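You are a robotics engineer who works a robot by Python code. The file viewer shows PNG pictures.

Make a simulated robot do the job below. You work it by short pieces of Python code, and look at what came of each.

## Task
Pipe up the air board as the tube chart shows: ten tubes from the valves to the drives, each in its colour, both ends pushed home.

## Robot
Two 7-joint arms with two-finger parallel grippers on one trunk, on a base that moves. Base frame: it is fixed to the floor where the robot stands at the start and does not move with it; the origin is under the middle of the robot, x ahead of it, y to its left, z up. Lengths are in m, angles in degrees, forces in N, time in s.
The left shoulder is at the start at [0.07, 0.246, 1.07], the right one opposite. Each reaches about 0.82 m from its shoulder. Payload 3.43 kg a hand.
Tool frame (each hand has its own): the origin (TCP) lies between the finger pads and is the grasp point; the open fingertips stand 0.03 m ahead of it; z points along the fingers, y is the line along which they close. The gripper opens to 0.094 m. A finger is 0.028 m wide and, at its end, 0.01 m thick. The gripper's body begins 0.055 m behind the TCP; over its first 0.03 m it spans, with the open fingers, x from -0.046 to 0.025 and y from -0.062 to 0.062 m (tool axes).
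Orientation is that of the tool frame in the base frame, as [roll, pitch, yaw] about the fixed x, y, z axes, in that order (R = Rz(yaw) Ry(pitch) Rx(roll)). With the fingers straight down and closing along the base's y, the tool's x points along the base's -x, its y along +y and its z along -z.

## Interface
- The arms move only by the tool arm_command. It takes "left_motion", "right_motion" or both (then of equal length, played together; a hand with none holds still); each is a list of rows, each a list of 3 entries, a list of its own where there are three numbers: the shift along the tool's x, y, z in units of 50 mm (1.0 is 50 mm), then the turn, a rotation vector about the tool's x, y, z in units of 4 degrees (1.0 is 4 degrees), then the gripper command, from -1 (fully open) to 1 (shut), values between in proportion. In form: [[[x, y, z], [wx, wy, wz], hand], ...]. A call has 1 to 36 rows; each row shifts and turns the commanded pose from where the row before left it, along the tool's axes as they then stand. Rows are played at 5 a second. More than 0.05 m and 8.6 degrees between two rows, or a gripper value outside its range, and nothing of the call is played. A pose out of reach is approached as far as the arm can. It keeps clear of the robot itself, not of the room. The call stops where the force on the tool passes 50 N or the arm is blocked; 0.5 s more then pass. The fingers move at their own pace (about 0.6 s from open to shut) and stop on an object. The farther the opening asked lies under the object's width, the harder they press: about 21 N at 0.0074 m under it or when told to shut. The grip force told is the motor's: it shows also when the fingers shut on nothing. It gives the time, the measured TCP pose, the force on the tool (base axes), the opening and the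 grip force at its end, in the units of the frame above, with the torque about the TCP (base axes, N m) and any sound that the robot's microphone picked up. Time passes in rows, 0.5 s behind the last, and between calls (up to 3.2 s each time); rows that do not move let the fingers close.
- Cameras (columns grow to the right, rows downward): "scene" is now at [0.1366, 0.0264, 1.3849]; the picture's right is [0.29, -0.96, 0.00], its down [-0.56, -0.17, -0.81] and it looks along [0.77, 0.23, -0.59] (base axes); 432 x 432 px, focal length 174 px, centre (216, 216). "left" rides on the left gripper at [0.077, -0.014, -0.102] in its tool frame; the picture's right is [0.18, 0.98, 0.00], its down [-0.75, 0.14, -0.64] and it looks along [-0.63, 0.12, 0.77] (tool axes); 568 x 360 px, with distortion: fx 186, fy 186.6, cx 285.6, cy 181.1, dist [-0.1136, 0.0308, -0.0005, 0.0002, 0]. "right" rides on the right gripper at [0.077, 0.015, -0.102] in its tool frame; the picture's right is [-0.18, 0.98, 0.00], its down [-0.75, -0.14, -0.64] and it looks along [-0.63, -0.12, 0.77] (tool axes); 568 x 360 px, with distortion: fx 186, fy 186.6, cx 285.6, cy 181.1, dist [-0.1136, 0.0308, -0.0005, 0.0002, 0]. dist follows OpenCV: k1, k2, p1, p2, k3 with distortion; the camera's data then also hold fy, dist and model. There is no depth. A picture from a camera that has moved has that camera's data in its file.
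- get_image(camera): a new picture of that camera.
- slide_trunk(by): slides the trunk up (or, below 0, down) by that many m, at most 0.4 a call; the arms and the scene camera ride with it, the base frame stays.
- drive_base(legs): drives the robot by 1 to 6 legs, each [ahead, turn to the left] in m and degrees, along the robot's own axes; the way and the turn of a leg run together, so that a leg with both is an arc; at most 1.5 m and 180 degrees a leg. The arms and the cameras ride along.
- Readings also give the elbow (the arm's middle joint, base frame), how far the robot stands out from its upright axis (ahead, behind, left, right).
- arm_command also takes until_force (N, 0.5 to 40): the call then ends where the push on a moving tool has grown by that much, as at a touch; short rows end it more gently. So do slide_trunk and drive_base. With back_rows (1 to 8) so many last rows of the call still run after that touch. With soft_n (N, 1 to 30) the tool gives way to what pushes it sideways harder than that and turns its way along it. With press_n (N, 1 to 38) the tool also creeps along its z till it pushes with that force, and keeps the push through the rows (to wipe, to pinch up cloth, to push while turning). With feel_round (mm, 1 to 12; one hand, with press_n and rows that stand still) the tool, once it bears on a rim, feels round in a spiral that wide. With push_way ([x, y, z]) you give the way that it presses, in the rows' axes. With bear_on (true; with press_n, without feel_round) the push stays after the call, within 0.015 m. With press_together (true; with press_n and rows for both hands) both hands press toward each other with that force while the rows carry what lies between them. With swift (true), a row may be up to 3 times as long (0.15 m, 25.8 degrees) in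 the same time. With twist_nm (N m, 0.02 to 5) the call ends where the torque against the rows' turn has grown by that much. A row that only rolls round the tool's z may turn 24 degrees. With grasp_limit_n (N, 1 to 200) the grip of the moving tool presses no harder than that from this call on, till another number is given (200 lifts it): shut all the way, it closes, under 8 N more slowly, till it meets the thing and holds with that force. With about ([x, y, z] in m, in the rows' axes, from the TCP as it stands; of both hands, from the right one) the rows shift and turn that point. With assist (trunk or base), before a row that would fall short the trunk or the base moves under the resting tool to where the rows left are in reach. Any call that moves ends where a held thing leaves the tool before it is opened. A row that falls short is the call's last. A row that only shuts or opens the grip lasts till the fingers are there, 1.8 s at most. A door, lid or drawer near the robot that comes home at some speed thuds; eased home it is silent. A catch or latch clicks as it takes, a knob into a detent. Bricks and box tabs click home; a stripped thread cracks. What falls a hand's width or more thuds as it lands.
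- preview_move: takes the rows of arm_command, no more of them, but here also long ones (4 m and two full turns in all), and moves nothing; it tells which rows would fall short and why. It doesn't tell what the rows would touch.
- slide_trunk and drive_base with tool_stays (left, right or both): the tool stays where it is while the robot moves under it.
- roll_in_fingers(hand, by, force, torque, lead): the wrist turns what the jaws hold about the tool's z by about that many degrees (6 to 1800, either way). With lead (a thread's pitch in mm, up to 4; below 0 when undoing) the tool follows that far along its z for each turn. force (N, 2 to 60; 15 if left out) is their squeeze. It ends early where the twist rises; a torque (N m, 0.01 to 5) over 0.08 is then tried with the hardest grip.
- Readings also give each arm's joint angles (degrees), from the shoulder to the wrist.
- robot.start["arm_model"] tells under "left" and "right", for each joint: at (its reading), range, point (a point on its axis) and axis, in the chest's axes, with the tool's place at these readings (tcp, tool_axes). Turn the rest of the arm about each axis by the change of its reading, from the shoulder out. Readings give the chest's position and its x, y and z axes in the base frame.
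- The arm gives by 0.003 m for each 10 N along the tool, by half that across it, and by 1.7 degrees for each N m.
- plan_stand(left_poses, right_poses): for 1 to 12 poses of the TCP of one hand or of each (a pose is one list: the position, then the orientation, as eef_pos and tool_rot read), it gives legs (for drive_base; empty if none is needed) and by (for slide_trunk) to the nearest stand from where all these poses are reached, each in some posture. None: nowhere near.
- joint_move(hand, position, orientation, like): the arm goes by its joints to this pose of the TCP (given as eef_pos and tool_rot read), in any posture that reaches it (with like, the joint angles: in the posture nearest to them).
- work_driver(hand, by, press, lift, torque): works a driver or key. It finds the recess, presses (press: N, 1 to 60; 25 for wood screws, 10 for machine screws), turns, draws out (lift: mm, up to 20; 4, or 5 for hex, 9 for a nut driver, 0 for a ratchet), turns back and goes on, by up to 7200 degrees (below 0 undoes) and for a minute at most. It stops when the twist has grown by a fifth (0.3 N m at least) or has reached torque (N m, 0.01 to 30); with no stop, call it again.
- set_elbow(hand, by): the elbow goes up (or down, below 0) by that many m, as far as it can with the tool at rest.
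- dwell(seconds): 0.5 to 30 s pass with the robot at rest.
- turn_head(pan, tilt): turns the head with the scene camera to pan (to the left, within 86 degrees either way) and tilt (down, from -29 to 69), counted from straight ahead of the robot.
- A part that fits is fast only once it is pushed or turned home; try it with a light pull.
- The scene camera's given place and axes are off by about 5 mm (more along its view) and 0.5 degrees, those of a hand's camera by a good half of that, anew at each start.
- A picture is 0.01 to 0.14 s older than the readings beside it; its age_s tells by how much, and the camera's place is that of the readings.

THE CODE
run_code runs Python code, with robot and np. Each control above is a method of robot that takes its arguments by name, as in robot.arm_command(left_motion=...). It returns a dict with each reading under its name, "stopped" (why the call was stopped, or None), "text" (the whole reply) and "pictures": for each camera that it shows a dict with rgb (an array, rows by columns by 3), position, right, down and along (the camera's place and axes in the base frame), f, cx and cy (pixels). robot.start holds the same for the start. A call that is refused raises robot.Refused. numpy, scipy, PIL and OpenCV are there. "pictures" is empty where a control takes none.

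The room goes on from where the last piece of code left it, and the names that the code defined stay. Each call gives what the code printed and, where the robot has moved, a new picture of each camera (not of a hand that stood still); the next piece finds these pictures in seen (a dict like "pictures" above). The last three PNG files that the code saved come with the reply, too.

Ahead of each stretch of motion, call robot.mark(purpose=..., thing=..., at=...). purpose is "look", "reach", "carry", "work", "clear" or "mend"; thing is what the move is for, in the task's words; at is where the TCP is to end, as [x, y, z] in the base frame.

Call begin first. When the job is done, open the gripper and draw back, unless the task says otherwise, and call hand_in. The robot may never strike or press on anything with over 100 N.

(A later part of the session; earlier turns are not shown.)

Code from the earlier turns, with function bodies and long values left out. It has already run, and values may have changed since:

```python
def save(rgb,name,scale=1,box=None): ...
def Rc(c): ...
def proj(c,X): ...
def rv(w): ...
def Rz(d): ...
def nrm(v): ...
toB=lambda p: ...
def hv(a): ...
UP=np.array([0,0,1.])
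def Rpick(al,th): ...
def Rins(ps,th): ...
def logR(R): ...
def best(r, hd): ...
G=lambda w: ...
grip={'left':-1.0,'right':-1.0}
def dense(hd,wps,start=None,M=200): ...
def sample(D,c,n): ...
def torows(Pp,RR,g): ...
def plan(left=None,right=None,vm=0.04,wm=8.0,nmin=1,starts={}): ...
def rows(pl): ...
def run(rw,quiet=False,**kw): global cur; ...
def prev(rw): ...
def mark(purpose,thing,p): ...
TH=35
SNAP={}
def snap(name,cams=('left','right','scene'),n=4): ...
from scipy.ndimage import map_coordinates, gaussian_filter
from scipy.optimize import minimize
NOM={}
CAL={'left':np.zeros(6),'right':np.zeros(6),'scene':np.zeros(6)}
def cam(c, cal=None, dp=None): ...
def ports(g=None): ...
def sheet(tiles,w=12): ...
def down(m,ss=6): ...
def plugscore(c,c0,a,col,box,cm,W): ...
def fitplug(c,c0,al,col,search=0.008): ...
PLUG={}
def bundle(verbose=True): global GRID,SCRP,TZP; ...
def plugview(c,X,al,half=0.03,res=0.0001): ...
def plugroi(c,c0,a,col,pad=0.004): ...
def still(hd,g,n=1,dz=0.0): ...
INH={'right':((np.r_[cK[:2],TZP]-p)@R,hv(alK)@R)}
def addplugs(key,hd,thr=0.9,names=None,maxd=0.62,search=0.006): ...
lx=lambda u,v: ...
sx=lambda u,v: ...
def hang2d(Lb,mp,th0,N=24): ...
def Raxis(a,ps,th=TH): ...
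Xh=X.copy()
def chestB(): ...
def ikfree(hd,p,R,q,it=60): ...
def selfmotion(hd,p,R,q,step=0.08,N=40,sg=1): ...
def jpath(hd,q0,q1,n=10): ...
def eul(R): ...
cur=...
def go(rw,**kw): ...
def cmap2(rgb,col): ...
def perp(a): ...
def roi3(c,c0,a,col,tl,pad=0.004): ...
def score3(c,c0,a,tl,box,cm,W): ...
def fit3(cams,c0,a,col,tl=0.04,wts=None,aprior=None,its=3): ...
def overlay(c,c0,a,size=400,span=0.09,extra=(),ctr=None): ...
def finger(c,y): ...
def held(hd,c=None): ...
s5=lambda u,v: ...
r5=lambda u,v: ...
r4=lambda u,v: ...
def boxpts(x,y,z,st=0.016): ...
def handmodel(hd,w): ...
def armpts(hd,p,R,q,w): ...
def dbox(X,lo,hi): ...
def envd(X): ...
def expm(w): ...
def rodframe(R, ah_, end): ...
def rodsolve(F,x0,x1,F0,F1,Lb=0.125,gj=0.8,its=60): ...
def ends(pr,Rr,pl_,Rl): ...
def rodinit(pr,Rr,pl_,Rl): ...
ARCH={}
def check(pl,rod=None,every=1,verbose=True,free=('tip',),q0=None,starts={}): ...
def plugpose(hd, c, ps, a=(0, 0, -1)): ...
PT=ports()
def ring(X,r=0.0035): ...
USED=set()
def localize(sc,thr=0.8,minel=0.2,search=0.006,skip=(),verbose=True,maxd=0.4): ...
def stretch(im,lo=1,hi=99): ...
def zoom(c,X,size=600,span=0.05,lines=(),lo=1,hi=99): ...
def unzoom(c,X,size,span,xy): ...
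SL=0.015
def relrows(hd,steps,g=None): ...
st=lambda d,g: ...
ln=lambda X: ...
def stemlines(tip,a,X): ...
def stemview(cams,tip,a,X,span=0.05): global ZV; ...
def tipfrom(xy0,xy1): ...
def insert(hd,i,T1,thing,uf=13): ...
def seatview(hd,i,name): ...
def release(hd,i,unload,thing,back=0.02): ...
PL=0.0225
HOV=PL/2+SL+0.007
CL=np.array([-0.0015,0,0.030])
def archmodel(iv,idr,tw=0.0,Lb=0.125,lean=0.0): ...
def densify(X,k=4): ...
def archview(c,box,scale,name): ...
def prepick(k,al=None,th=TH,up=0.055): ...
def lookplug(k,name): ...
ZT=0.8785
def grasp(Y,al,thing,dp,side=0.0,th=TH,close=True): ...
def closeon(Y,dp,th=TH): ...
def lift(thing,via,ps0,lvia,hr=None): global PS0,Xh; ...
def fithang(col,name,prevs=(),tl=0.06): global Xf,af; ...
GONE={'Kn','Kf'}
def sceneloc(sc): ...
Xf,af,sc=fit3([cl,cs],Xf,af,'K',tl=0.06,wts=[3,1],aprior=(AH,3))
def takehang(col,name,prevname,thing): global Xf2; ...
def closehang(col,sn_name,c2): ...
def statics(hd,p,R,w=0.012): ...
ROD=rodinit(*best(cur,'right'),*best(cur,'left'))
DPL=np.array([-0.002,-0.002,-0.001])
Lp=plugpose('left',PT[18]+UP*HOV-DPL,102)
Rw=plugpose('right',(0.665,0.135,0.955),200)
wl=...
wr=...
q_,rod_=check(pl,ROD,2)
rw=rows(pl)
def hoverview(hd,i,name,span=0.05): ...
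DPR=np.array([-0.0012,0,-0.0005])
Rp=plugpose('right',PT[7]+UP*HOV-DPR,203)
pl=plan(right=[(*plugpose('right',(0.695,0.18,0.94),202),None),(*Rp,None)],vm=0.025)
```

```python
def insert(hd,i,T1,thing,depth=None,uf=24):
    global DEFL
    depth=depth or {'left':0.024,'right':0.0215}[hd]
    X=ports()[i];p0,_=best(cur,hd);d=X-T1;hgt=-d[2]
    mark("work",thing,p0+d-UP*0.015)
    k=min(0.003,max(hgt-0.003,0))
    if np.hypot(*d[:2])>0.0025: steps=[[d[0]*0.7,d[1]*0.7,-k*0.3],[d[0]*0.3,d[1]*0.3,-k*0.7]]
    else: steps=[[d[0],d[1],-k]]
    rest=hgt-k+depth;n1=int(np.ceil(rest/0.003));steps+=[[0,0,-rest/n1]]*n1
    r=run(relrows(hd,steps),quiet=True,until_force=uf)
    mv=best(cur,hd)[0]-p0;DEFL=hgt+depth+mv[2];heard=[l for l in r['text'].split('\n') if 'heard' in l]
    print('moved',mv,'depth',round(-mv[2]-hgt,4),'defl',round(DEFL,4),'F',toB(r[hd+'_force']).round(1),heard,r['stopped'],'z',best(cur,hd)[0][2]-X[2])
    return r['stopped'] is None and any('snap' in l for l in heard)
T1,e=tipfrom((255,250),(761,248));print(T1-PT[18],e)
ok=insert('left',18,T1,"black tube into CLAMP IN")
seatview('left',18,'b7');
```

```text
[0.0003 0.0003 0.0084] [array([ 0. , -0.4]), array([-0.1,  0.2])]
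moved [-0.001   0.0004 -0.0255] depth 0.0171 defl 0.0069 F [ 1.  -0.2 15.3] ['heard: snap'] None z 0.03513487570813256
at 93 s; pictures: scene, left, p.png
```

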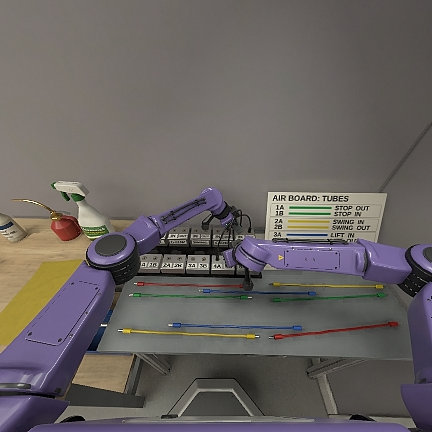

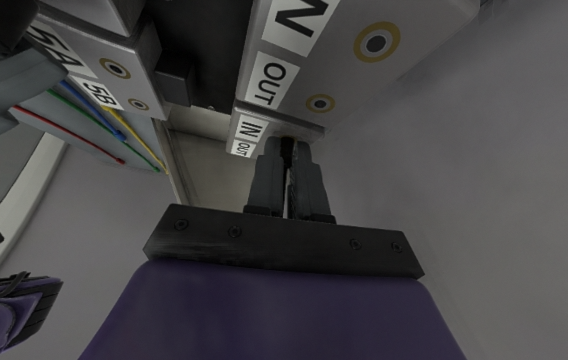

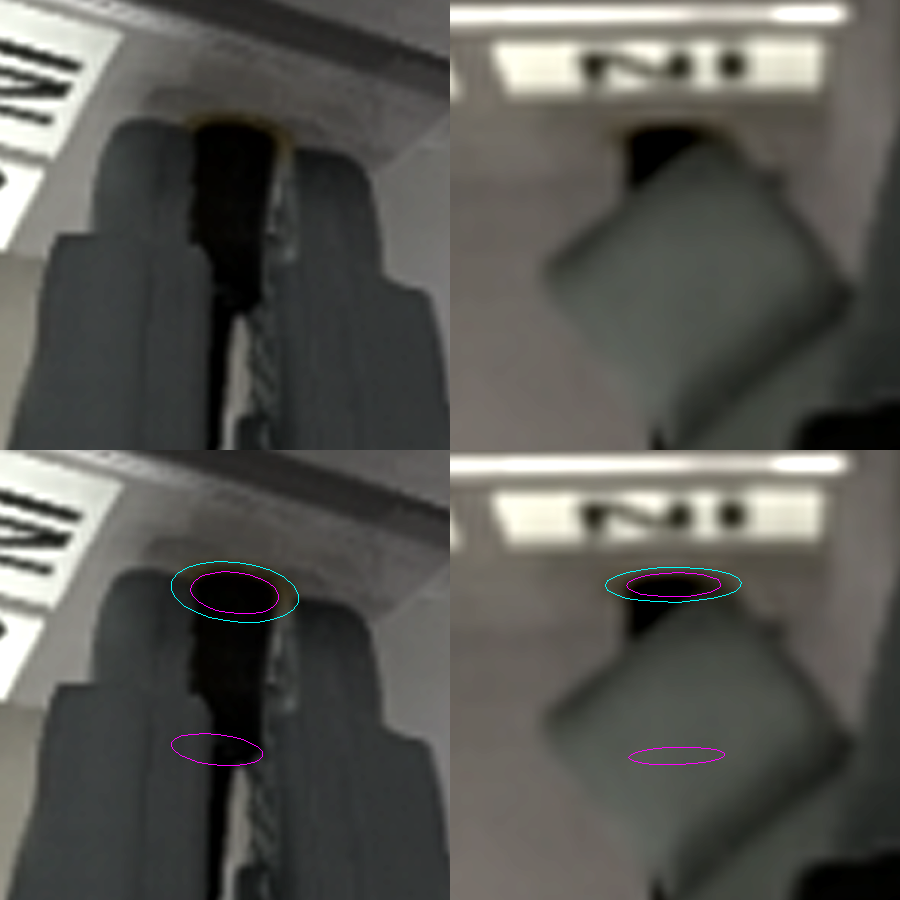

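```python
def release(hd,i,thing,path=None,w=0.022):
    p,R=best(cur,hd);n_=nrm(R[:,0]*[1,1,0]);st=lambda d,g:[[float(x) for x in np.array(d)@R/0.05],[0,0,0],g]
    mark("clear",thing,path[-1][0] if path else p+n_*0.02+UP*0.012)
    r=run({hd+'_motion':[st(UP*(DEFL+0.001),1.0)]},quiet=True);Fz=toB(r[hd+'_force'])[2];print('unloaded to',round(Fz,1),r['stopped'],best(cur,hd)[0]-p)
    if Fz>4.5 or r['stopped']:
        r=run({hd+'_motion':[st(UP*Fz*0.0004,1.0)]},quiet=True);Fz=toB(r[hd+'_force'])[2];print('unloaded to',round(Fz,1))
        if Fz>4.5: raise RuntimeError('still loaded')
    USED.add(i);p,R=best(cur,hd);rw=[st(UP*0.0005,G(w)),st(UP*0.003+n_*0.004,G(w))];p1=p+UP*0.0035+n_*0.004;grip[hd]=G(w)
    wps=[(p1+UP*0.008+n_*0.018,R,G(w))]+(path or [])
    pl=plan(**{hd:wps},vm=0.035,starts={hd:(p1,R)});check(pl,None,4)
    return go({hd+'_motion':rw+rows(pl)[hd+'_motion']})
def sight(hd,p,R,w,X,others=()):
    # least clearance (mm) of the line of sight from that hand's camera to X, and X's pixel
    cp=p+R@(NOM[hd][0]+CAL[hd][:3]);Rcm=R@NOM[hd][1];d=X-cp;L=np.linalg.norm(d);d=d/L;out=[]
    def clr(P_,r):
        t=(P_-cp)@d;m=(t>0.02)&(t<L-0.008)
        return (np.linalg.norm(P_[m]-cp-np.outer(t[m],d),axis=1)-r[m]).min() if m.any() else 1
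    M,la=handmodel(hd,w);m=np.isin(la,('tip','finger','body'));out.append(('own',clr(p+M[m,:3]@R.T,M[m,3]+0.001)))
    for k,Y in ARCH.items():
        Y=np.r_[Y,np.linspace(Y[0],Y[0]-UP*PL,6),np.linspace(Y[-1],Y[-1]-UP*PL,6)];out.append((k,clr(Y,np.r_[np.full(len(Y)-12,0.003),np.full(12,0.006)])))
    for h2,p2,R2 in others:
        M,la=handmodel(h2,0.012);out.append((h2,clr(p2+M[:,:3]@R2.T,M[:,3])))
    c=dict(SNAP['a1'][hd]);c['position']=cp;c['right'],c['down'],c['along']=Rcm.T
    return ' '.join('%s:%.0f'%(k,v*1e3) for k,v in out if v<0.015),proj(c,X).round().tolist(),round(L,2),'az',round(np.degrees(np.arctan2(d[1],d[0])))
for pos,ps,w in (((0.63,0.41,0.985),110,0.045),((0.63,0.38,0.985),112,0.045),((0.62,0.36,0.98),120,0.05),((0.65,0.36,0.98),120,0.05),((0.66,0.38,0.98),112,0.05)):
    print(pos,ps,sight('left',np.array(pos),Rins(ps,35),w,PT[7]+UP*0.008,[('right',*best(cur,'right'))]))
```

```text
(0.63, 0.41, 0.985) 110 ('own:14 4A:11 right:15', [276.0, 165.0], np.float64(0.36), 'az', -67)
(0.63, 0.38, 0.985) 112 ('4A:13 right:13', [279.0, 160.0], np.float64(0.34), 'az', -64)
(0.62, 0.36, 0.98) 120 ('right:12', [275.0, 159.0], np.float64(0.32), 'az', -57)
(0.65, 0.36, 0.98) 120 ('own:5 4A:14 right:13', [260.0, 154.0], np.float64(0.31), 'az', -62)
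(0.66, 0.38, 0.98) 112 ('own:8 4A:9 right:15', [264.0, 158.0], np.float64(0.33), 'az', -69)
at 93 s; pictures: none, as the robot has not moved
```

```python
LO=(np.array([0.63,0.38,0.985]),Rins(114,35))
r=release('left',18,"black tube's plug at CLAMP IN",[(np.array([0.815,0.29,0.985]),Rins(106,35),G(0.03)),(np.array([0.73,0.37,0.985]),Rins(110,35),G(0.04)),(*LO,G(0.045))])
sn=hoverview('right',7,'b8')
```

```text
unloaded to 1.2 None [0.0004 0.0005 0.0005]
 0 L-R  66 body/body | l  21 body/wall ;   0 body/4A
 4 L-R  94 body/body | l  40 body/wall ;  60 body/4A
 8 L-R 102 finger/body | l  73 finger/drives ;  89 tip/4A
12 L-R 112 tip/body | l  86 finger/valves ; 128 tip/4A
stopped: None | t 97.8
  left [0.6306 0.3787 0.9864] z [ 0.24 -0.52 -0.82] F [0.4 0.  0.2] w 0.0451 0.0 q [111  66  67 128 -66 -55   5] elb [0.39 0.75 1.19]
  right [0.6944 0.1988 0.9426] z [ 0.53  0.22 -0.82] F [-0.9  0.3  0.1] w 0.0115 20.6 q [  94   40   78  119   34   75 -134] elb [ 0.5  -0.16  1.16]
  >> left joints allow a turn about the tool's z of: [180.0, -280.0]
  >> stops so far: 1, the hardest at 82 N
right dp [-1.4 -0.6 -0.3] [-0.1  -0.24 -0.09] [('1B', 0.93, 0.1), ('2A', 0.96, 0.1), ('2B', 0.97, 0.0), ('3A', 0.97, 0.0), ('3B', 0.97, 0.1), ('4B', 0.86, 0.2), ('5A', 0.95, 0.0), ('5B', 0.97, 0.1), ('STOP IN', 0.87, 0.1)]
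left dp [-1.4 -0.5 -0.4] [-0.06  0.04 -0.05] [('2A', 0.97, 0.0), ('2B', 0.97, 0.1), ('3A', 0.96, 0.0), ('3B', 0.96, 0.1), ('4B', 0.83, 0.1), ('LIFT OUT', 0.89, 0.1), ('STOP IN', 0.92, 0.0), ('STOP OUT', 0.93, 0.1), ('SWING IN', 0.94, 0.1), ('SWING OUT', 0.94, 0.1)]
model tip [0.0009 0.0005 0.0049]
at 98 s; pictures: scene, left, p.png
```

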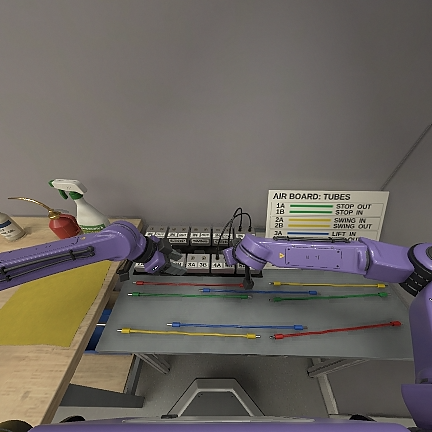

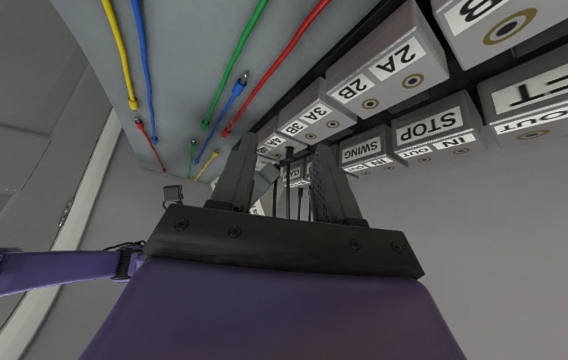

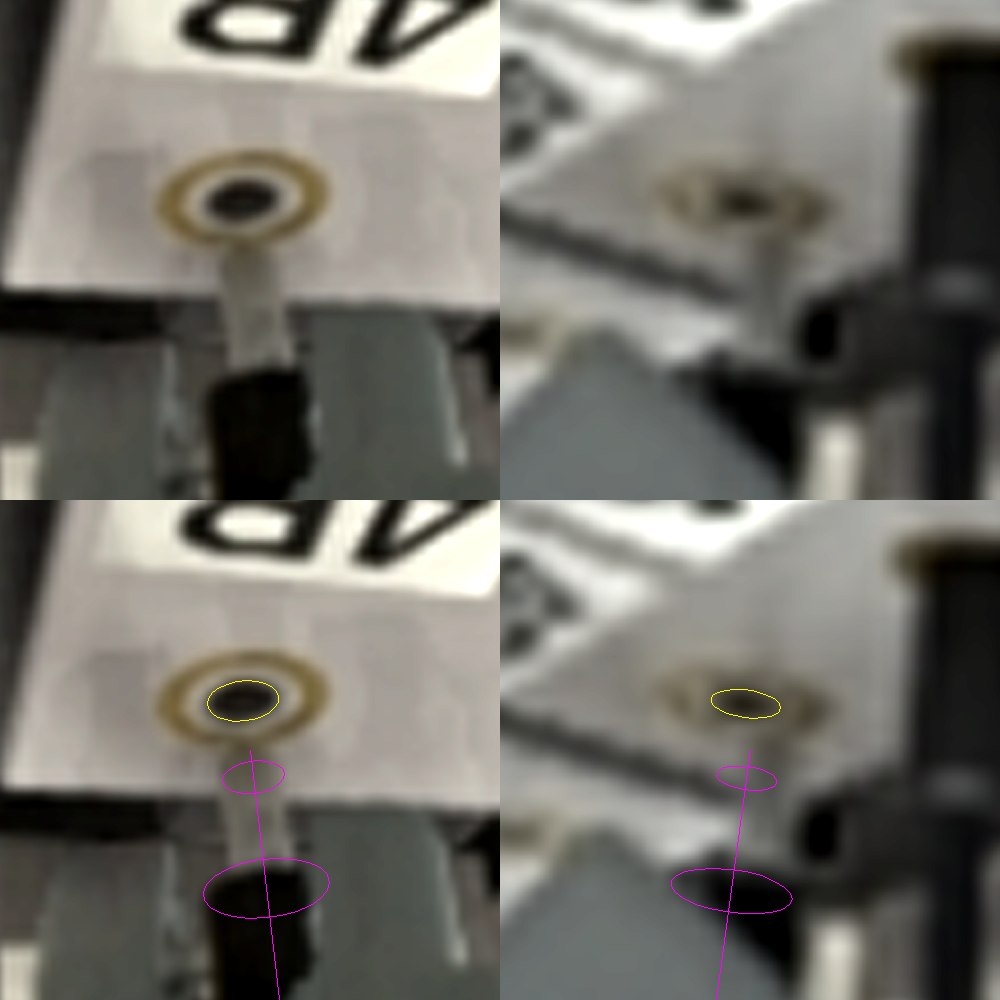

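```python
T1,e=tipfrom((247,254),(759,252));print(T1-PT[7],e)
ok=insert('right',7,T1,"black tube into 4B")
seatview('right',7,'b9');
```

```text
[0.0019 0.0005 0.0047] [array([-0.,  0.]), array([-0., -0.])]
moved [-0.0029 -0.0012 -0.0195] depth 0.0148 defl 0.0067 F [-0.2 -1.3  9.2] ['heard: snap'] None z 0.03290844088121103
at 100 s; pictures: scene, right, p.png
```

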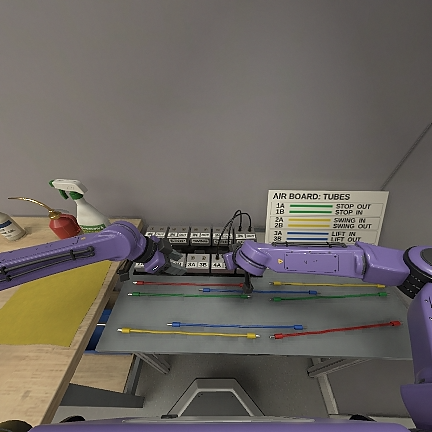

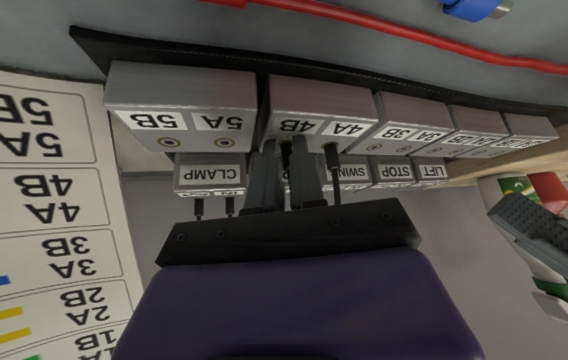

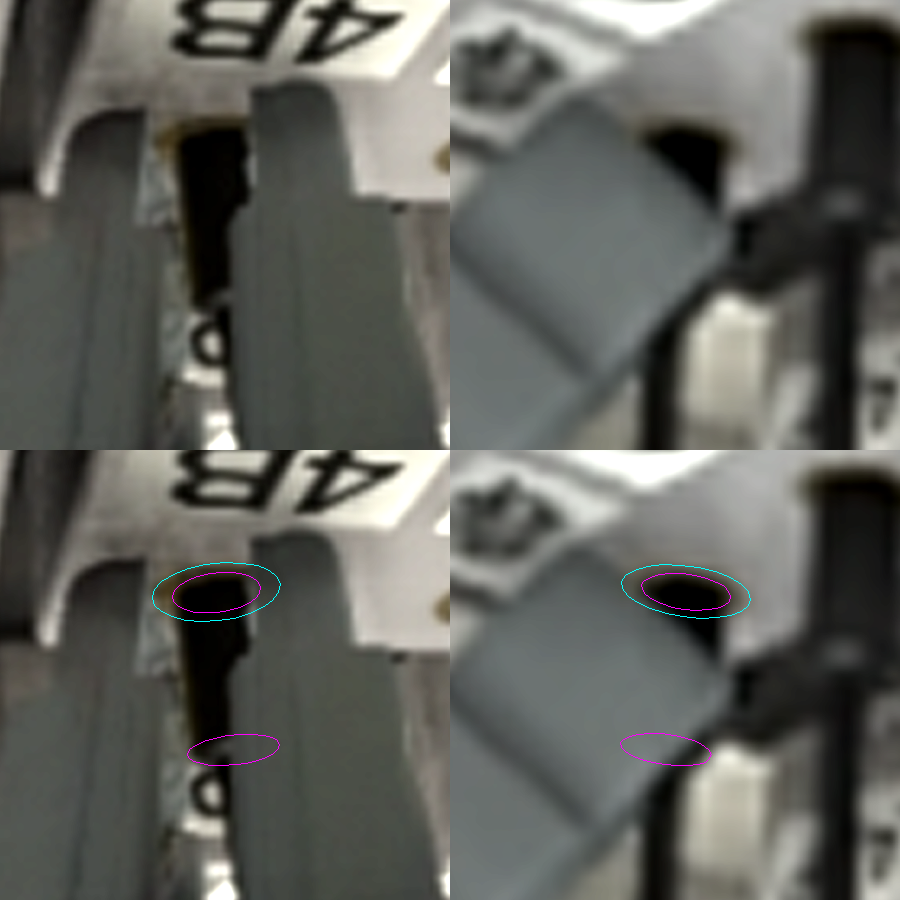

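```python
DEFL=min(DEFL,(toB(cur['right_force'])[2]-1)*0.00055-0.001)
_ins=insert
def insert(hd,*a,**k):
    global DEFL
    ok=_ins(hd,*a,**k);DEFL=min(DEFL,(toB(cur[hd+'_force'])[2]-1)*0.00055-0.001);return ok
ARCH['4B']=densify(archmodel(7,18,0))
def prepick(k,al=None,up=0.045):
    X,a0=PLUG[k];al=a0 if al is None else al
    return np.r_[(X-hv(al)*0.0235)[:2],ZT+up],Rpick(al,TH)
print(PLUG['RnL'])
pp,Rg=prepick('RnL')
r=release('right',7,"black tube's plug at 4B",[(np.array([0.61,0.16,0.96]),Rins(190,28),G(0.026)),(np.array([0.51,0.075,0.955]),Rins(132,-15),None),(pp,Rg,G(0.032))])
def lookplug(k,name):
    sn=snap(name,('right','scene'));c=localize(sn['right'],minel=0.3)
    Y,al,sc=fitplug(c,*PLUG[k],k[0],0.004);print(k,Y,round(al,1),round(sc,2),'was',PLUG[k][0])
    save(plugview(c,Y,al,0.04,0.00012),'p.png');archview(cam(sn['scene']),(130,170,310,300),5,'s.png');return Y,al,sn['right']['dp'][:3]
Y,al,dp=lookplug('RnL','c1')
```

```text
[array([0.47  , 0.0645, 0.8585]), np.float64(96.20765849364908)]
unloaded to 1.4 None [-0.0002  0.0004  0.0006]
 0 L-R 109 tip/body | r  28 finger/valves ;   7 tip/4B
 4 L-R 148 tip/body | r  88 finger/valves ;  92 tip/4B
 8 L-R 195 body/body | r  80 elbow/rwall ; 129 body/4B
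12 L-R 219 body/camera | r  47 elbow/rwall ; 175 body/4B
16 L-R 282 tip/tip | r  16 elbow/rwall ; 223 body/4B
20 L-R 298 tip/tip | r  17 elbow/rwall ; 250 tip/4B
stopped: None | t 106.3
  left [0.6294 0.3791 0.9864] z [ 0.24 -0.52 -0.82] F [ 0.3 -0.6 -0.6] w 0.0451 0.0 q [111  66  67 128 -66 -55   5] elb [0.39 0.75 1.19]
  right [0.4736 0.0418 0.9242] z [-0.09  0.81 -0.57] F [ 1.  -0.1 -0.4] w 0.0322 0.1 q [  79  103   75  139  115   62 -104] elb [ 0.23 -0.29  1.15]
  >> right joints allow a turn about the tool's z of: [280.0, -70.0]
  >> stops so far: 1, the hardest at 82 N
no ports
RnL [0.4707 0.0668 0.8585] 96.0 0.98 was [0.47   0.0645 0.8585]
at 106 s; pictures: scene, right, p.png, s.png
```

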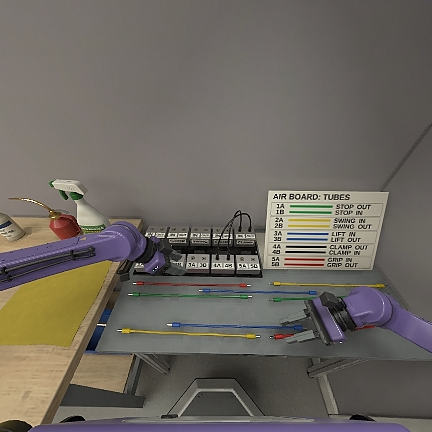

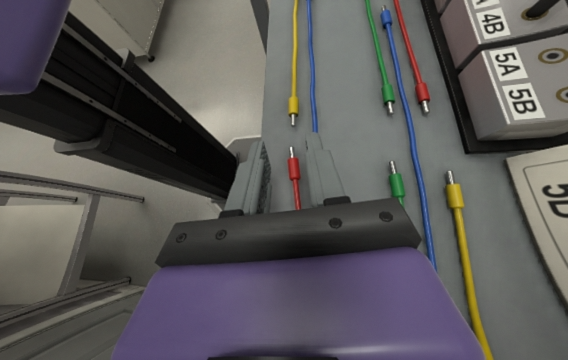

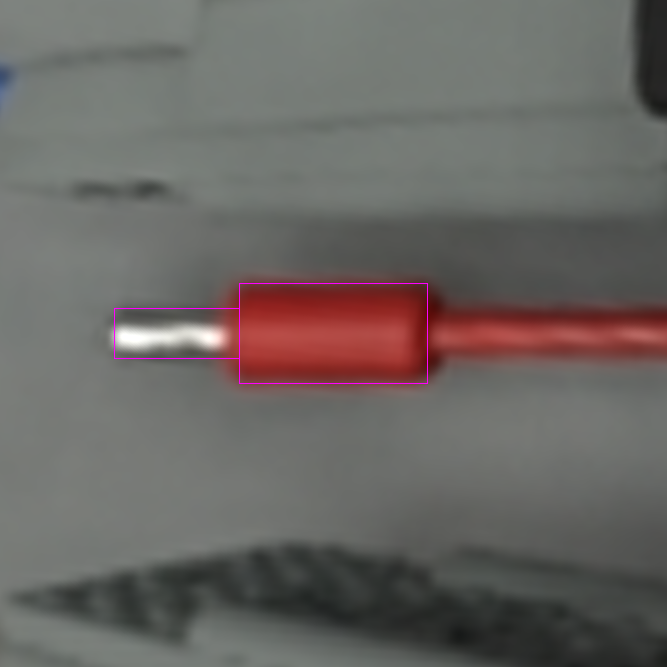

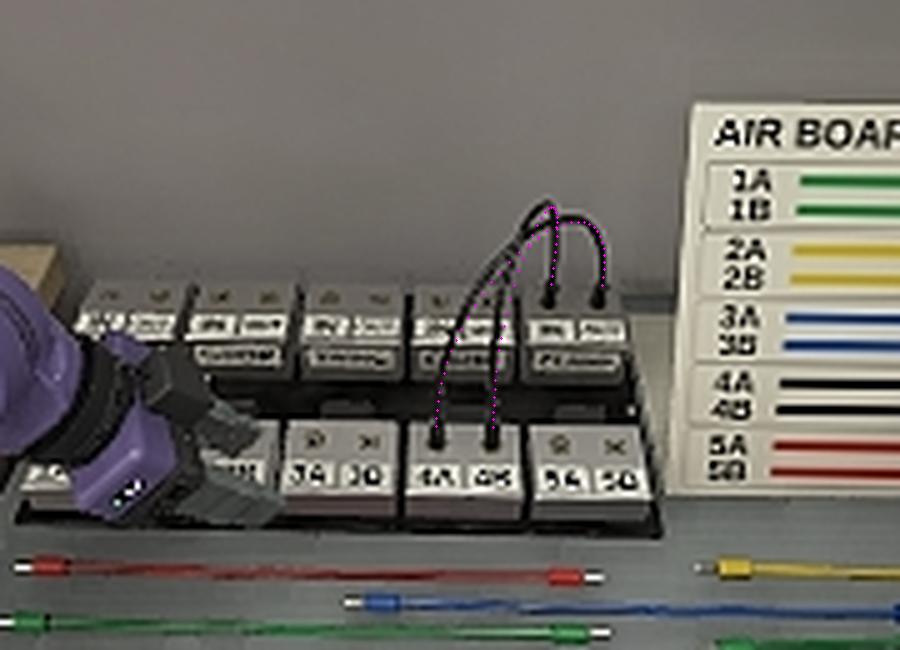

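```python
print(cur['stands out'])
_dense=dense
def dense(hd,wps,start=None,M=200):
    s,Pp,RR,g=_dense(hd,wps,start,M)
    vals=[grip[hd]]
    for w in wps: vals.append(w[2] if len(w)>2 and w[2] is not None else vals[-1])
    out=g.copy();k=1
    for j in range(1,len(g)):
        while k<len(vals)-1 and (vals[k]==vals[k-1] and abs(g[j]-vals[k])>1e-9 or vals[k]!=vals[k-1] and (g[j]-vals[k])*(vals[k]-vals[k-1])>=0 and abs(g[j]-vals[k])>1e-9): k+=1
        out[j]=vals[k]
    out[-1]=vals[-1]
    return s,Pp,RR,out
_sample=sample
def sample(D,c,n):
    P_,R_,g=_sample(D,c,n);vals=np.unique(D[3]);return P_,R_,vals[np.abs(g[:,None]-vals[None]).argmin(1)]
def grasp(Y,al,thing,dp,side=0.0,w=0.021,off=0.0235):
    Rg=Rpick(al,TH);pg=np.r_[(Y-hv(al)*off+hv(al-90)*side-dp)[:2],ZT+0.0006]
    mark("reach",thing,pg)
    pl=plan(right=[(pg+UP*0.008,Rg,G(w))],vm=0.02);print('grip rows',((1-pl['right'][2])*47).round(1))
    r=go(rows(pl),quiet=True)
    p,R=best(cur,'right');d=pg-p;print('above',-d,cur['right_gripper_width'])
    r=run(relrows('right',[d*[0.9,0.9,0.3],d*[0.1,0.1,0.4],d*[0,0,0.3]]),quiet=True,until_force=3)
    p,R=best(cur,'right');print('at',p-pg,r['stopped'],toB(r['right_force']))
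    closeon(Y,dp)
grasp(Y,al,"red tube (5B to GRIP OUT)",dp,side=-0.002,w=0.019)
```

```text
[0.485, 0.272, 0.57, 0.604]
grip rows [32. 19. 19.]
above [-0.0017  0.      0.0052] 0.0191
at [0.0005 0.001  0.0022] None [-0.3519  0.3552  0.2   ]
Traceback (most recent call last):
  File "code74", line 26, in <module>
    grasp(Y,al,"red tube (5B to GRIP OUT)",dp,side=-0.002,w=0.019)
    ~~~~~^^^^^^^^^^^^^^^^^^^^^^^^^^^^^^^^^^^^^^^^^^^^^^^^^^^^^^^^^
  File "code74", line 25, in grasp
    closeon(Y,dp)
    ~~~~~~~^^^^^^
  File "code61", line 7, in closeon
    if p[2]>ZT+0.0025+pickpose(Y,90,th)[0][2]-pickpose(Y,90,TH)[0][2]: raise RuntimeError('stopped high %s'%p)
                                                                       ^^^^^^^^^^^^^^^^^^^^^^^^^^^^^^^^^^^^^^^
RuntimeError: stopped high [0.4716 0.0442 0.8813]
at 108 s; pictures: scene, right
```

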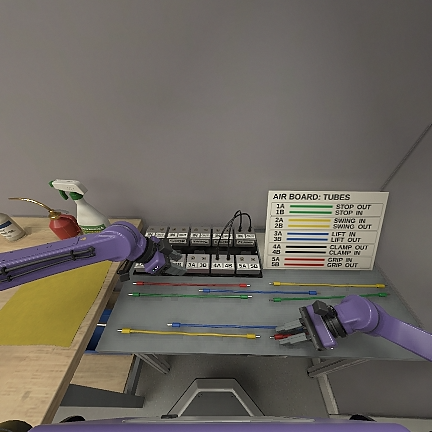

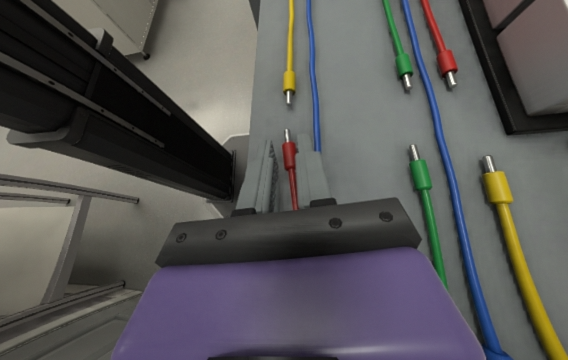

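```python
r=run(relrows('right',[[-0.0003,-0.0005,-0.0012],[0,0,-0.001]]),quiet=True,until_force=3);print(best(cur,'right')[0],r['stopped'])
closeon(Y,dp)
def grasp(Y,al,thing,dp,side=0.0,w=0.021,off=0.0235):
    Rg=Rpick(al,TH);pg=np.r_[(Y-hv(al)*off+hv(al-90)*side-dp)[:2],ZT+0.0004]
    mark("reach",thing,pg);p,R=best(cur,'right');d=pg-p;H=-d[2]
    n=int(np.ceil((H-0.006)/0.005));dz=np.r_[np.full(n,(H-0.006)/n),0.003,0.002,0.001];zz=np.r_[0,np.cumsum(dz)]
    f=np.clip(zz/(0.5*H),0,1);Pp=p+np.outer(f,d*[1,1,0])-np.outer(zz,UP);w_=logR(R.T@Rg);RR=np.array([R@rv(w_*k) for k in f])
    r=run({'right_motion':torows(Pp,RR,np.full(len(Pp),G(w)))},quiet=True,until_force=3)
    p,R=best(cur,'right');print('at',p-pg,r['stopped'],toB(r['right_force']))
    closeon(Y,dp)
```

```text
[0.4719 0.044  0.8798] None
stopped: None | t 109.4
  left [0.6294 0.3792 0.9863] z [ 0.24 -0.52 -0.82] F [ 0.9 -0.6 -0.6] w 0.0451 0.1 q [111  66  67 128 -66 -55   5] elb [0.39 0.75 1.19]
  right [0.4715 0.044  0.8788] z [-0.08  0.82 -0.57] F [-0.4  0.3  0.3] w 0.0113 21.3 q [  77   99   69  135  116   55 -108] elb [ 0.25 -0.29  1.14]
  >> right joints allow a turn about the tool's z of: [280.0, -60.0]
  >> stops so far: 1, the hardest at 82 N
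(array([-0.0036,  0.    ,  0.0303]), array([0.5736, 0.    , 0.8192]))
at 109 s; pictures: scene, right, p.png
```

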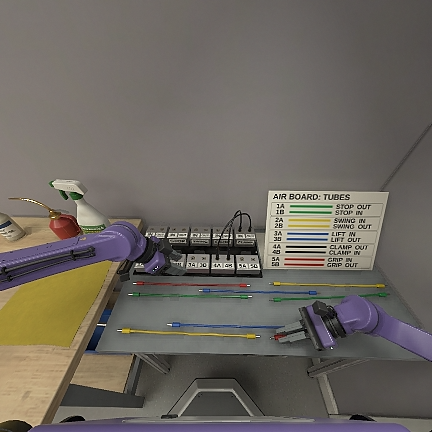

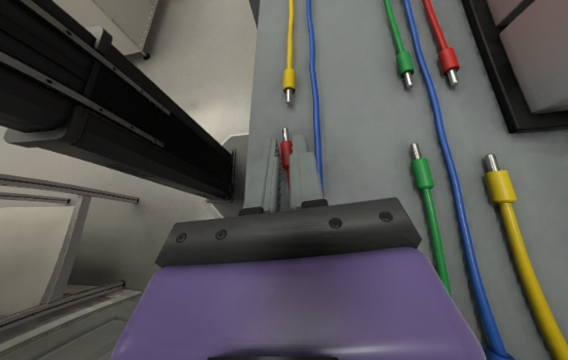

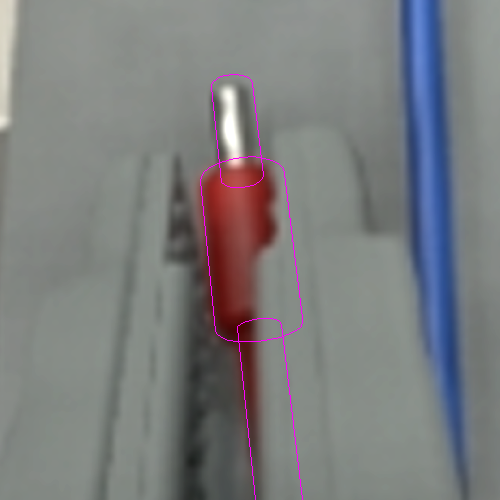

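```python
GONE.add('Rn');HOFF=np.array([0.001,-0.135,-0.317]);AH=nrm([0.0,-0.118,-0.993])
lift("red tube (5B to GRIP OUT)",[(np.array([0.53,0.06,1.0]),Rpick(93,38),None),(np.array([0.55,0.11,1.21]),Rpick(90,38),None)],110,None)
```

```text
0 L-R 312 tip/tip | r  15 finger/table ; 260 body/4B
 4 L-R 267 tip/tip | r  16 elbow/rwall ; 208 tip/4B
 8 L-R 251 body/tip | r  18 elbow/rwall ; 204 tip/4B
12 L-R 245 body/tip | r  49 elbow/rwall ; 233 tip/4B
16 L-R 157 wrist/tip | r 130 elbow/rwall ; 245 body/4B
17 L-R 149 wrist/tip | r 138 elbow/rwall ; 245 body/4B
None
 0 L-R 148 wrist/tip | l  87 finger/valves ; 128 tip/4A
 4 L-R  85 wrist/tip | l  99 finger/valves ;  87 tip/4A
 7 L-R  64 wrist/tip | l  94 wrist/chest ; 103 finger/4B
stopped: None | t 115.6
  left [0.5645 0.2083 0.9923] z [ 0.2  -0.63 -0.75] F [-0.9 -0.2  0.4] w 0.0401 0.0 q [111  37  70 130 -88 -41  40] elb [0.48 0.65 1.23]
  right [0.5806 0.2695 1.2689] z [-0.    0.79 -0.62] F [ 0.   0.7 -1. ] w 0.0113 20.9 q [112  41 107 108 109  74 -35] elb [ 0.48 -0.17  1.24]
  >> left joints allow a turn about the tool's z of: [210.0, -130.0]
  >> stops so far: 1, the hardest at 82 N
at 116 s; pictures: scene, right, left
```

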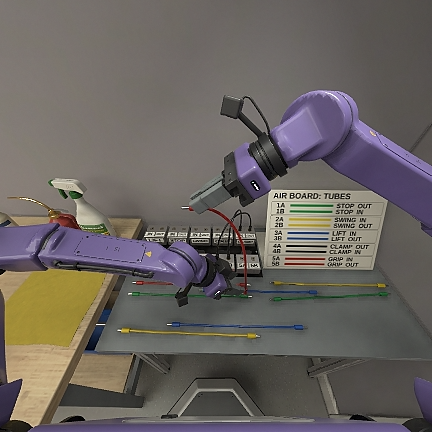

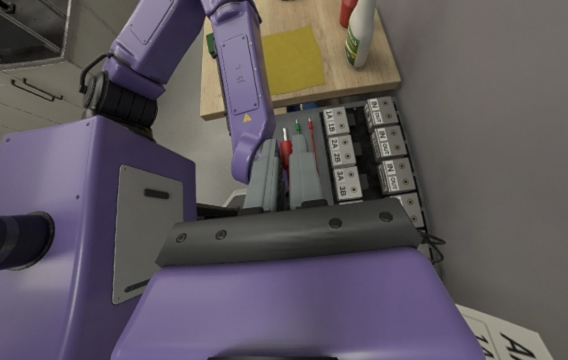

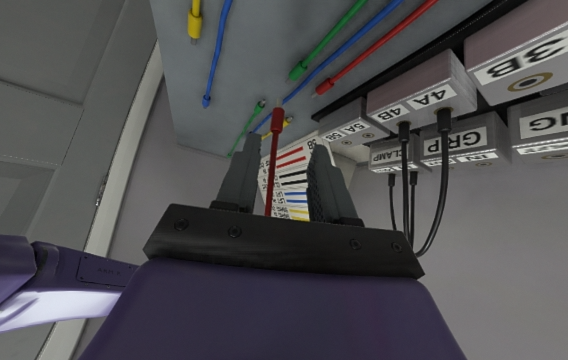

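```python
def fithang(col,name,tl=0.06):
    global Xf,af
    sn=snap(name,('left','scene'));cl=localize(sn['left'],minel=0.15,maxd=0.45);cs=sceneloc(sn['scene'])
    bst=(-2,None)
    for dy in np.arange(-0.016,0.0161,0.002):
        for dz in np.arange(-0.016,0.0161,0.002):
            X=Xh+cl['Rt'][:,1]*dy+UP*dz;s_=score3(cl,X,AH,0.03,*roi3(cl,X,AH,col,0.03))
            if s_>bst[0]: bst=(s_,X)
    X=bst[1];r_=nrm(X-cl['position']);bst=(-2,None)
    for dd in np.arange(-0.02,0.0201,0.002):
        Y=X+r_*dd;s_=score3(cs,Y,AH,0.1,*roi3(cs,Y,AH,col,0.1))
        if s_>bst[0]: bst=(s_,Y)
    Xf,af,sc=fit3([cl,cs],bst[1],AH,col,tl=tl,wts=[3,1],aprior=(AH,3));print('plug',Xf,af,sc,'vs expected',Xf-Xh)
    save(sheet([overlay(c,Xf,af,600,0.12) for c in (cl,cs)],2),'p.png')
fithang('R','c2')
```

```text
left dp [-0.5 -0.1 -0.6] [-0.23  0.1  -0.09] [('3B', 0.93, 0.0), ('5A', 0.96, 0.1), ('5B', 0.97, 0.0), ('GRIP IN', 0.86, 0.1)]
scene corr [ 0.01 -0.03 -0.  ] 11
plug [0.5687 0.1606 0.9291] [-0.0301 -0.1088 -0.9936] [0.82, 0.72] vs expected [-0.0123  0.004  -0.0024]
at 116 s; pictures: p.png
```

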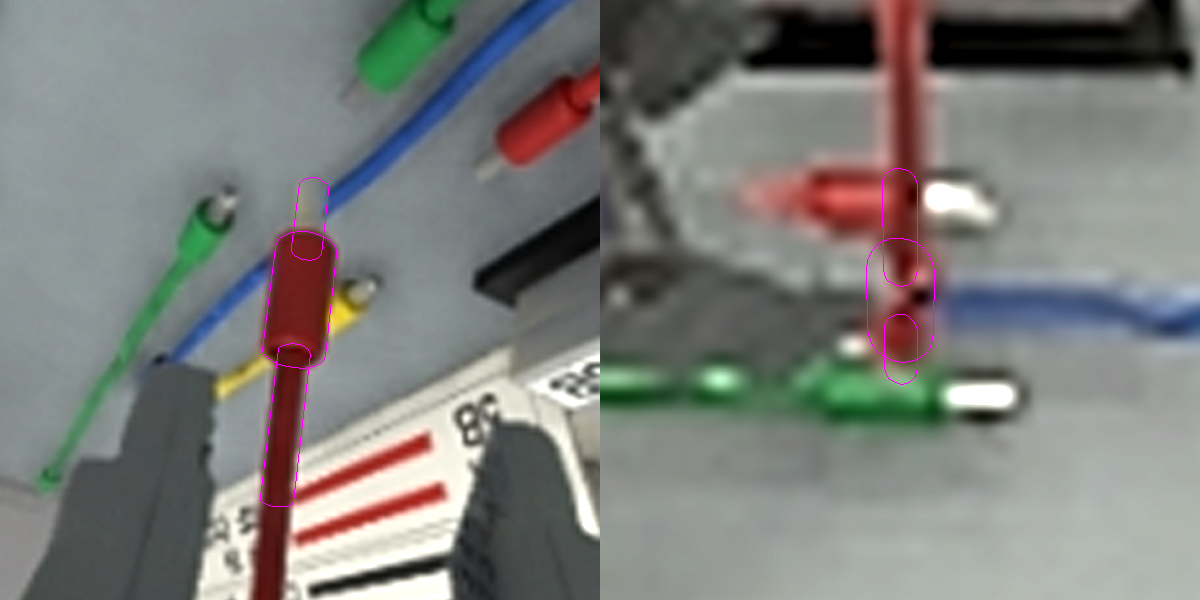

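```python
c2=takehang('R','c3','c2',"red tube")
X3,a3=closehang('R','c3',c2)
```

```text
left dp [-1.6 -0.5 -1.1] [-0.01  0.06 -0.05] [('5A', 0.95, 0.0), ('5B', 0.93, 0.0)]
two left views [-0.007   0.0208  0.0117] [-0.0225 -0.1053 -0.9942] [0.73, 0.51]
in tool [-0.0025  0.      0.0282] [ 0.0066 -0.0004  0.005 ] [ 0.579  -0.0019  0.8153]
scene corr [-0.   -0.02 -0.01] 11
now [-0.0058  0.0208  0.0115] [-0.0087 -0.0728 -0.9973] [0.42, 0.26] in tool [0.0064 0.0008 0.0053]
at 117 s; pictures: scene, left, p.png
```

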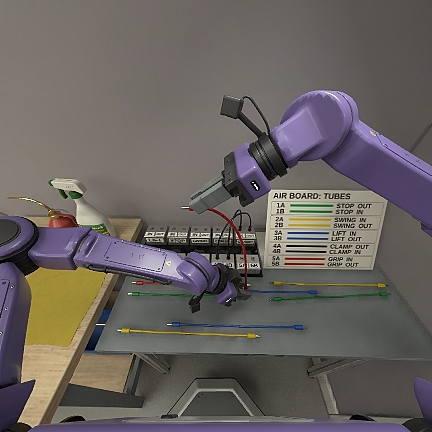

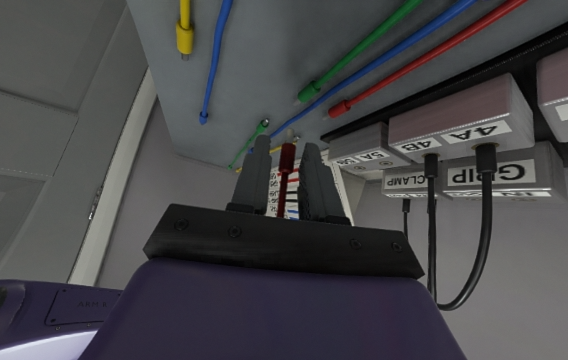

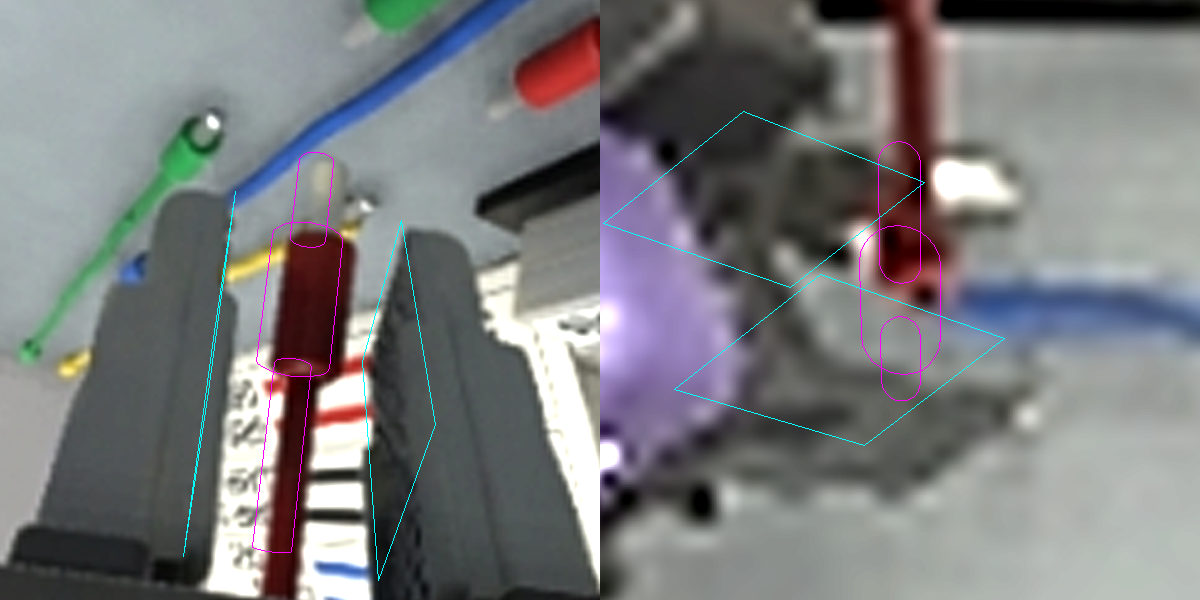

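```python
def bearing(c,X,a,col,tl=0.03):
    r_=nrm(X-c['position']);e1,e2=perp(r_)
    for it in range(2):
        ro=roi3(c,X,a,col,tl,0.005 if it==0 else 0.003)
        o=minimize(lambda x:-score3(c,X+(x[0]*e1+x[1]*e2)/1e3,a,tl,*ro),np.zeros(2),method='Nelder-Mead',options=dict(initial_simplex=np.r_[np.zeros((1,2)),np.eye(2)*1.5],xatol=0.02,fatol=1e-5))
        X=X+(o.x[0]*e1+o.x[1]*e2)/1e3
    return X,-o.fun
def tubeside(cs,X,a,col):
    # sideways miss (m, along the picture's right) of the tube above the plug in the head camera
    e=Rc(cs)[:,0];t=np.arange(-0.009,0.0091,0.0005);cm=cmap2(cs['rgb'],col);out=[]
    for s_ in np.arange(0.03,0.075,0.005):
        uv=proj(cs,X-a*s_+np.outer(t,e));y=map_coordinates(cm,[uv[:,1],uv[:,0]],order=3);y=y-np.percentile(y,25);y=np.maximum(y-0.3*y.max(),0)
        if y.sum()>0: out.append(y@t/y.sum())
    return float(np.median(out)),float(np.std(out))
def hangnow(name,col,X,a):
    cl=cam(SNAP[name]['left']);cs=sceneloc(SNAP[name]['scene'])
    for it in range(3):
        X,s_=bearing(cl,X,a,col);d,sd=tubeside(cs,X,a,col);r_=nrm(X-cl['position']);X=X+r_*d/(r_@Rc(cs)[:,0])
    print('plug',X,'score',round(s_,2),'side sd',round(sd,4),'in tool',(X-cl['tcp'])@cl['Rt']);return X,cl,cs
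X3,cl,cs=hangnow('c3','R',Xf,af)
save(sheet([overlay(c,X3,af,500,0.10) for c in (cl,cs)],2),'p.png')
def closeleft(X3,cl,a):
    ct=(X3-cl['tcp'])@cl['Rt'];d=(ct-CL)*[1,0,1];rw=[]
    if np.linalg.norm(d)>0.0018: rw=[[[float(x) for x in d/0.05],[0,0,0],grip['left']],[[0,0,0],[0,0,0],grip['left']]];ct=ct-d
    r=run({'left_motion':rw+[[[0,0,0],[0,0,0],1.0]]},quiet=True);INH['left']=(ct*[1,0,1],nrm(a@cl['Rt']*[1,0,1]));print('nudge',d if rw else 0,INH['left'],r['left_gripper_width'])
```

```text
scene corr [-0.   -0.02 -0.01] 11
plug [0.5719 0.1583 0.9297] score 0.52 side sd 0.0001 in tool [-0.0054  0.0022  0.0297]
at 117 s; pictures: p.png
```

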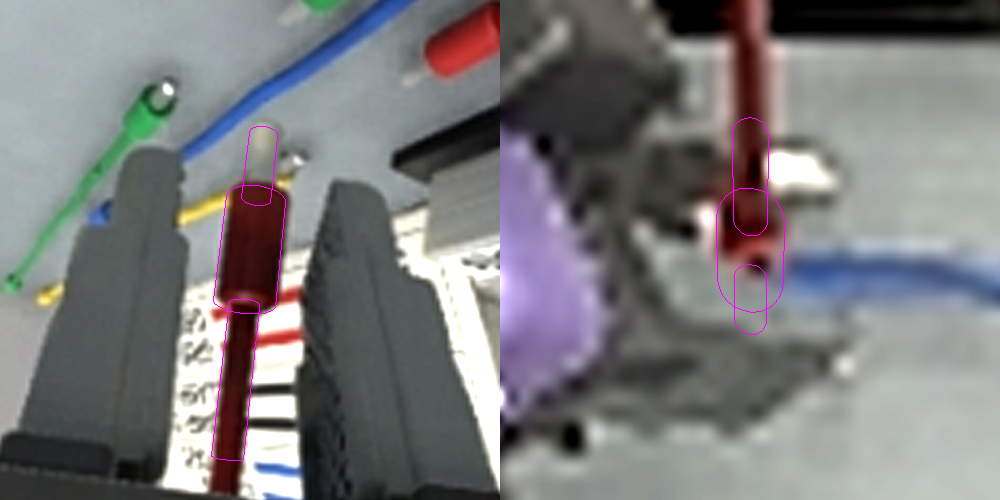

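```python
closeleft(X3,cl,af)
DPL=np.array([-0.0015,-0.001,-0.001]);DPR=np.array([-0.0018,-0.0005,-0.0003])
def carryplan(idr,ps2,iv,ps1,lv,rv_,rend=None,every=3,vm=0.035):
    global Lp,Rp,pl,rw,ROD
    ROD=rodinit(*best(cur,'right'),*best(cur,'left'))
    Lp=plugpose('left',PT[idr]+UP*HOV-DPL,ps2)
    Rp=plugpose('right',PT[iv]+UP*HOV-DPR if rend is None else rend,ps1)
    wl=[(*plugpose('left',p,ps),None) for p,ps in lv]+[(*Lp,None)]
    wr=[(np.array(p),Rins(ps,th),None) if th is not None else (*plugpose('right',p,ps),None) for p,ps,th in rv_]+[(*Rp,None)]
    pl=plan(left=wl,right=wr,vm=vm,wm=7.5)
    q_,rod_=check(pl,ROD,every);print({k:np.degrees(v).round() for k,v in q_.items()})
    print('right sees drive:',sight('right',*Rp,0.012,PT[idr]+UP*0.012,[('left',*Lp)]))
    rw=rows(pl);prev(rw)
carryplan(17,106,9,184,[((0.62,0.22,0.985),110),((0.70,0.28,1.04),108),((0.80,0.265,1.045),107),((0.838,0.225,0.99),106)],
 [((0.57,0.13,1.24),115,-25),((0.59,0.075,1.15),160,10),((0.66,0.10,1.02),182,None),((0.703,0.11,0.955),184,None)])
```

```text
nudge [-0.0039  0.     -0.0003] (array([-0.0015,  0.    ,  0.03  ]), array([ 0.579 , -0.    ,  0.8154])) 0.0114
 0 L-R  90 wrist/tip | l  89 finger/table ;  92 body/4B | r 140 elbow/rwall ; 244 body/4B | d 329 tw    0 rmin  49 l  9 body r 56 body
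 3 L-R  94 wrist/tip | l 101 finger/valves ;  87 body/4B | r 115 elbow/rwall ; 236 tip/4B | d 263 tw   22 rmin  65 l 40 body r 49 body
 6 L-R 133 body/tip | l 124 finger/valves ;  65 tip/4B | r 110 elbow/rwall ; 229 tip/4B | d 240 tw   89 rmin  46 l 48 body r 53 body
 9 L-R 168 body/tip | l 156 finger/valves ;  60 tip/4A | r 104 elbow/rwall ; 216 tip/4B | d 249 tw  171 rmin  44 l 46 body r 50 body
12 L-R 189 body/body | l 128 body/wall ;  52 tip/4A | r  97 elbow/rwall ; 195 tip/4B | d 266 tw  197 rmin  51 l 42 body r 43 body
15 L-R 180 body/body | l  64 body/wall ;  61 tip/4A | r  86 elbow/rwall ; 155 tip/4B | d 264 tw  189 rmin  66 l 37 body r 42 body
18 L-R 155 body/body | l  29 body/wall ;  60 finger/4A | r  84 elbow/rwall ;  95 tip/4B | d 215 tw  168 rmin 101 l 25 body r 36 body
21 L-R 107 body/body | l  22 body/wall ;  25 body/4A | r  32 tip/chart ;  47 body/4B | d 164 tw  159 rmin  69 l 20 body r 19 body
22 L-R 105 body/body | l  22 body/wall ;  24 body/4A | r  28 tip/chart ;  44 body/4B | d 162 tw  158 rmin  68 l 20 body r 17 body
{'left': array([ 94.,  13.,  79.,  58., -42., -63., -22.]), 'right': array([ 104.,   50.,   68.,  126.,   32.,   80., -120.])}
right sees drive: ('own:9', [354.0, 179.0], np.float64(0.3), 'az', 18)
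22 rows; every row is in reach
at 118 s; pictures: scene, left
```

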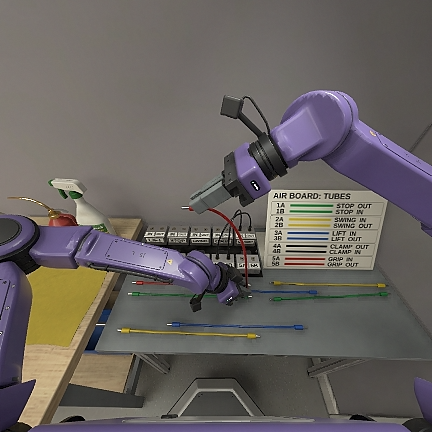

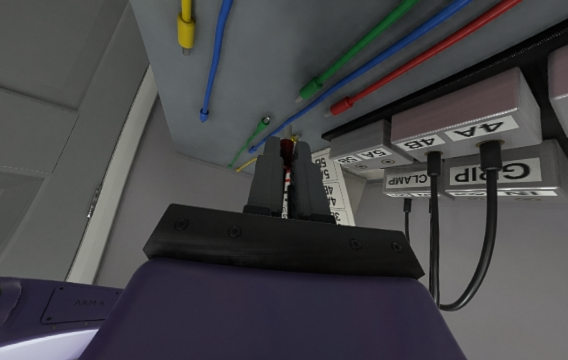

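```python
def profile(n):
    w=np.ones(n)
    if n>=3: w[0]=0.6;w[-1]=0.4
    if n>=6: w[0]=0.5;w[-3]=0.8;w[-2]=0.45;w[-1]=0.15
    return np.r_[0,np.cumsum(w)]/w.sum()
carryplan(17,106,9,184,[((0.62,0.22,0.985),110),((0.70,0.28,1.04),108),((0.80,0.265,1.045),107),((0.838,0.225,0.99),106)],
 [((0.57,0.13,1.24),115,-25),((0.59,0.075,1.15),160,10),((0.66,0.10,1.02),182,None),((0.703,0.11,0.955),184,None)],every=30)
mark("carry","red tube to GRIP OUT and 5B",Lp[0])
r=go(rw)
sn=hoverview('left',17,'c4');archview(cam(sn['scene']),(130,150,330,300),5,'s.png')
```

```text
0 L-R  90 wrist/tip | l  89 finger/table ;  92 body/4B | r 140 elbow/rwall ; 244 body/4B | d 329 tw    0 rmin  49 l  9 body r 56 body
23 L-R 105 body/body | l  22 body/wall ;  24 body/4A | r  28 tip/chart ;  44 body/4B | d 162 tw  158 rmin  68 l 20 body r 17 body
{'left': array([ 94.,  13.,  79.,  58., -42., -63., -22.]), 'right': array([ 104.,   50.,   68.,  126.,   32.,   80., -120.])}
right sees drive: ('own:9', [354.0, 179.0], np.float64(0.3), 'az', 18)
23 rows; every row is in reach
stopped: None | t 123.2
  left [0.8371 0.225  0.9667] z [ 0.17 -0.55 -0.82] F [-0.4 -0.4  0. ] w 0.0114 20.9 q [ 95  13  77  58 -42 -62 -23] elb [0.54 0.53 1.16]
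  right [0.6918 0.1091 0.9493] z [ 0.58  0.04 -0.82] F [-0.3  0.7 -0.4] w 0.0113 20.9 q [ 106   50   67  126   33   79 -120] elb [ 0.47 -0.2   1.19]
  >> left joints allow a turn about the tool's z of: [160.0, -230.0]
  >> right joints allow a turn about the tool's z of: [350.0, -180.0]
  >> stops so far: 1, the hardest at 82 N
left dp [-1.8 -1.  -0.5] [-0.07  0.01 -0.07] [('5A', 0.94, 0.1), ('5B', 0.95, 0.1), ('GRIP IN', 0.96, 0.1), ('GRIP OUT', 0.87, 0.2)]
right dp [-1.2 -0.1 -1.4] [-0.14  0.02 -0.01] [('3B', 0.94, 0.0), ('5A', 0.97, 0.1), ('5B', 0.96, 0.1)]
model tip [0.0003 0.0024 0.0063]
at 123 s; pictures: scene, right, left, p.png, s.png
```

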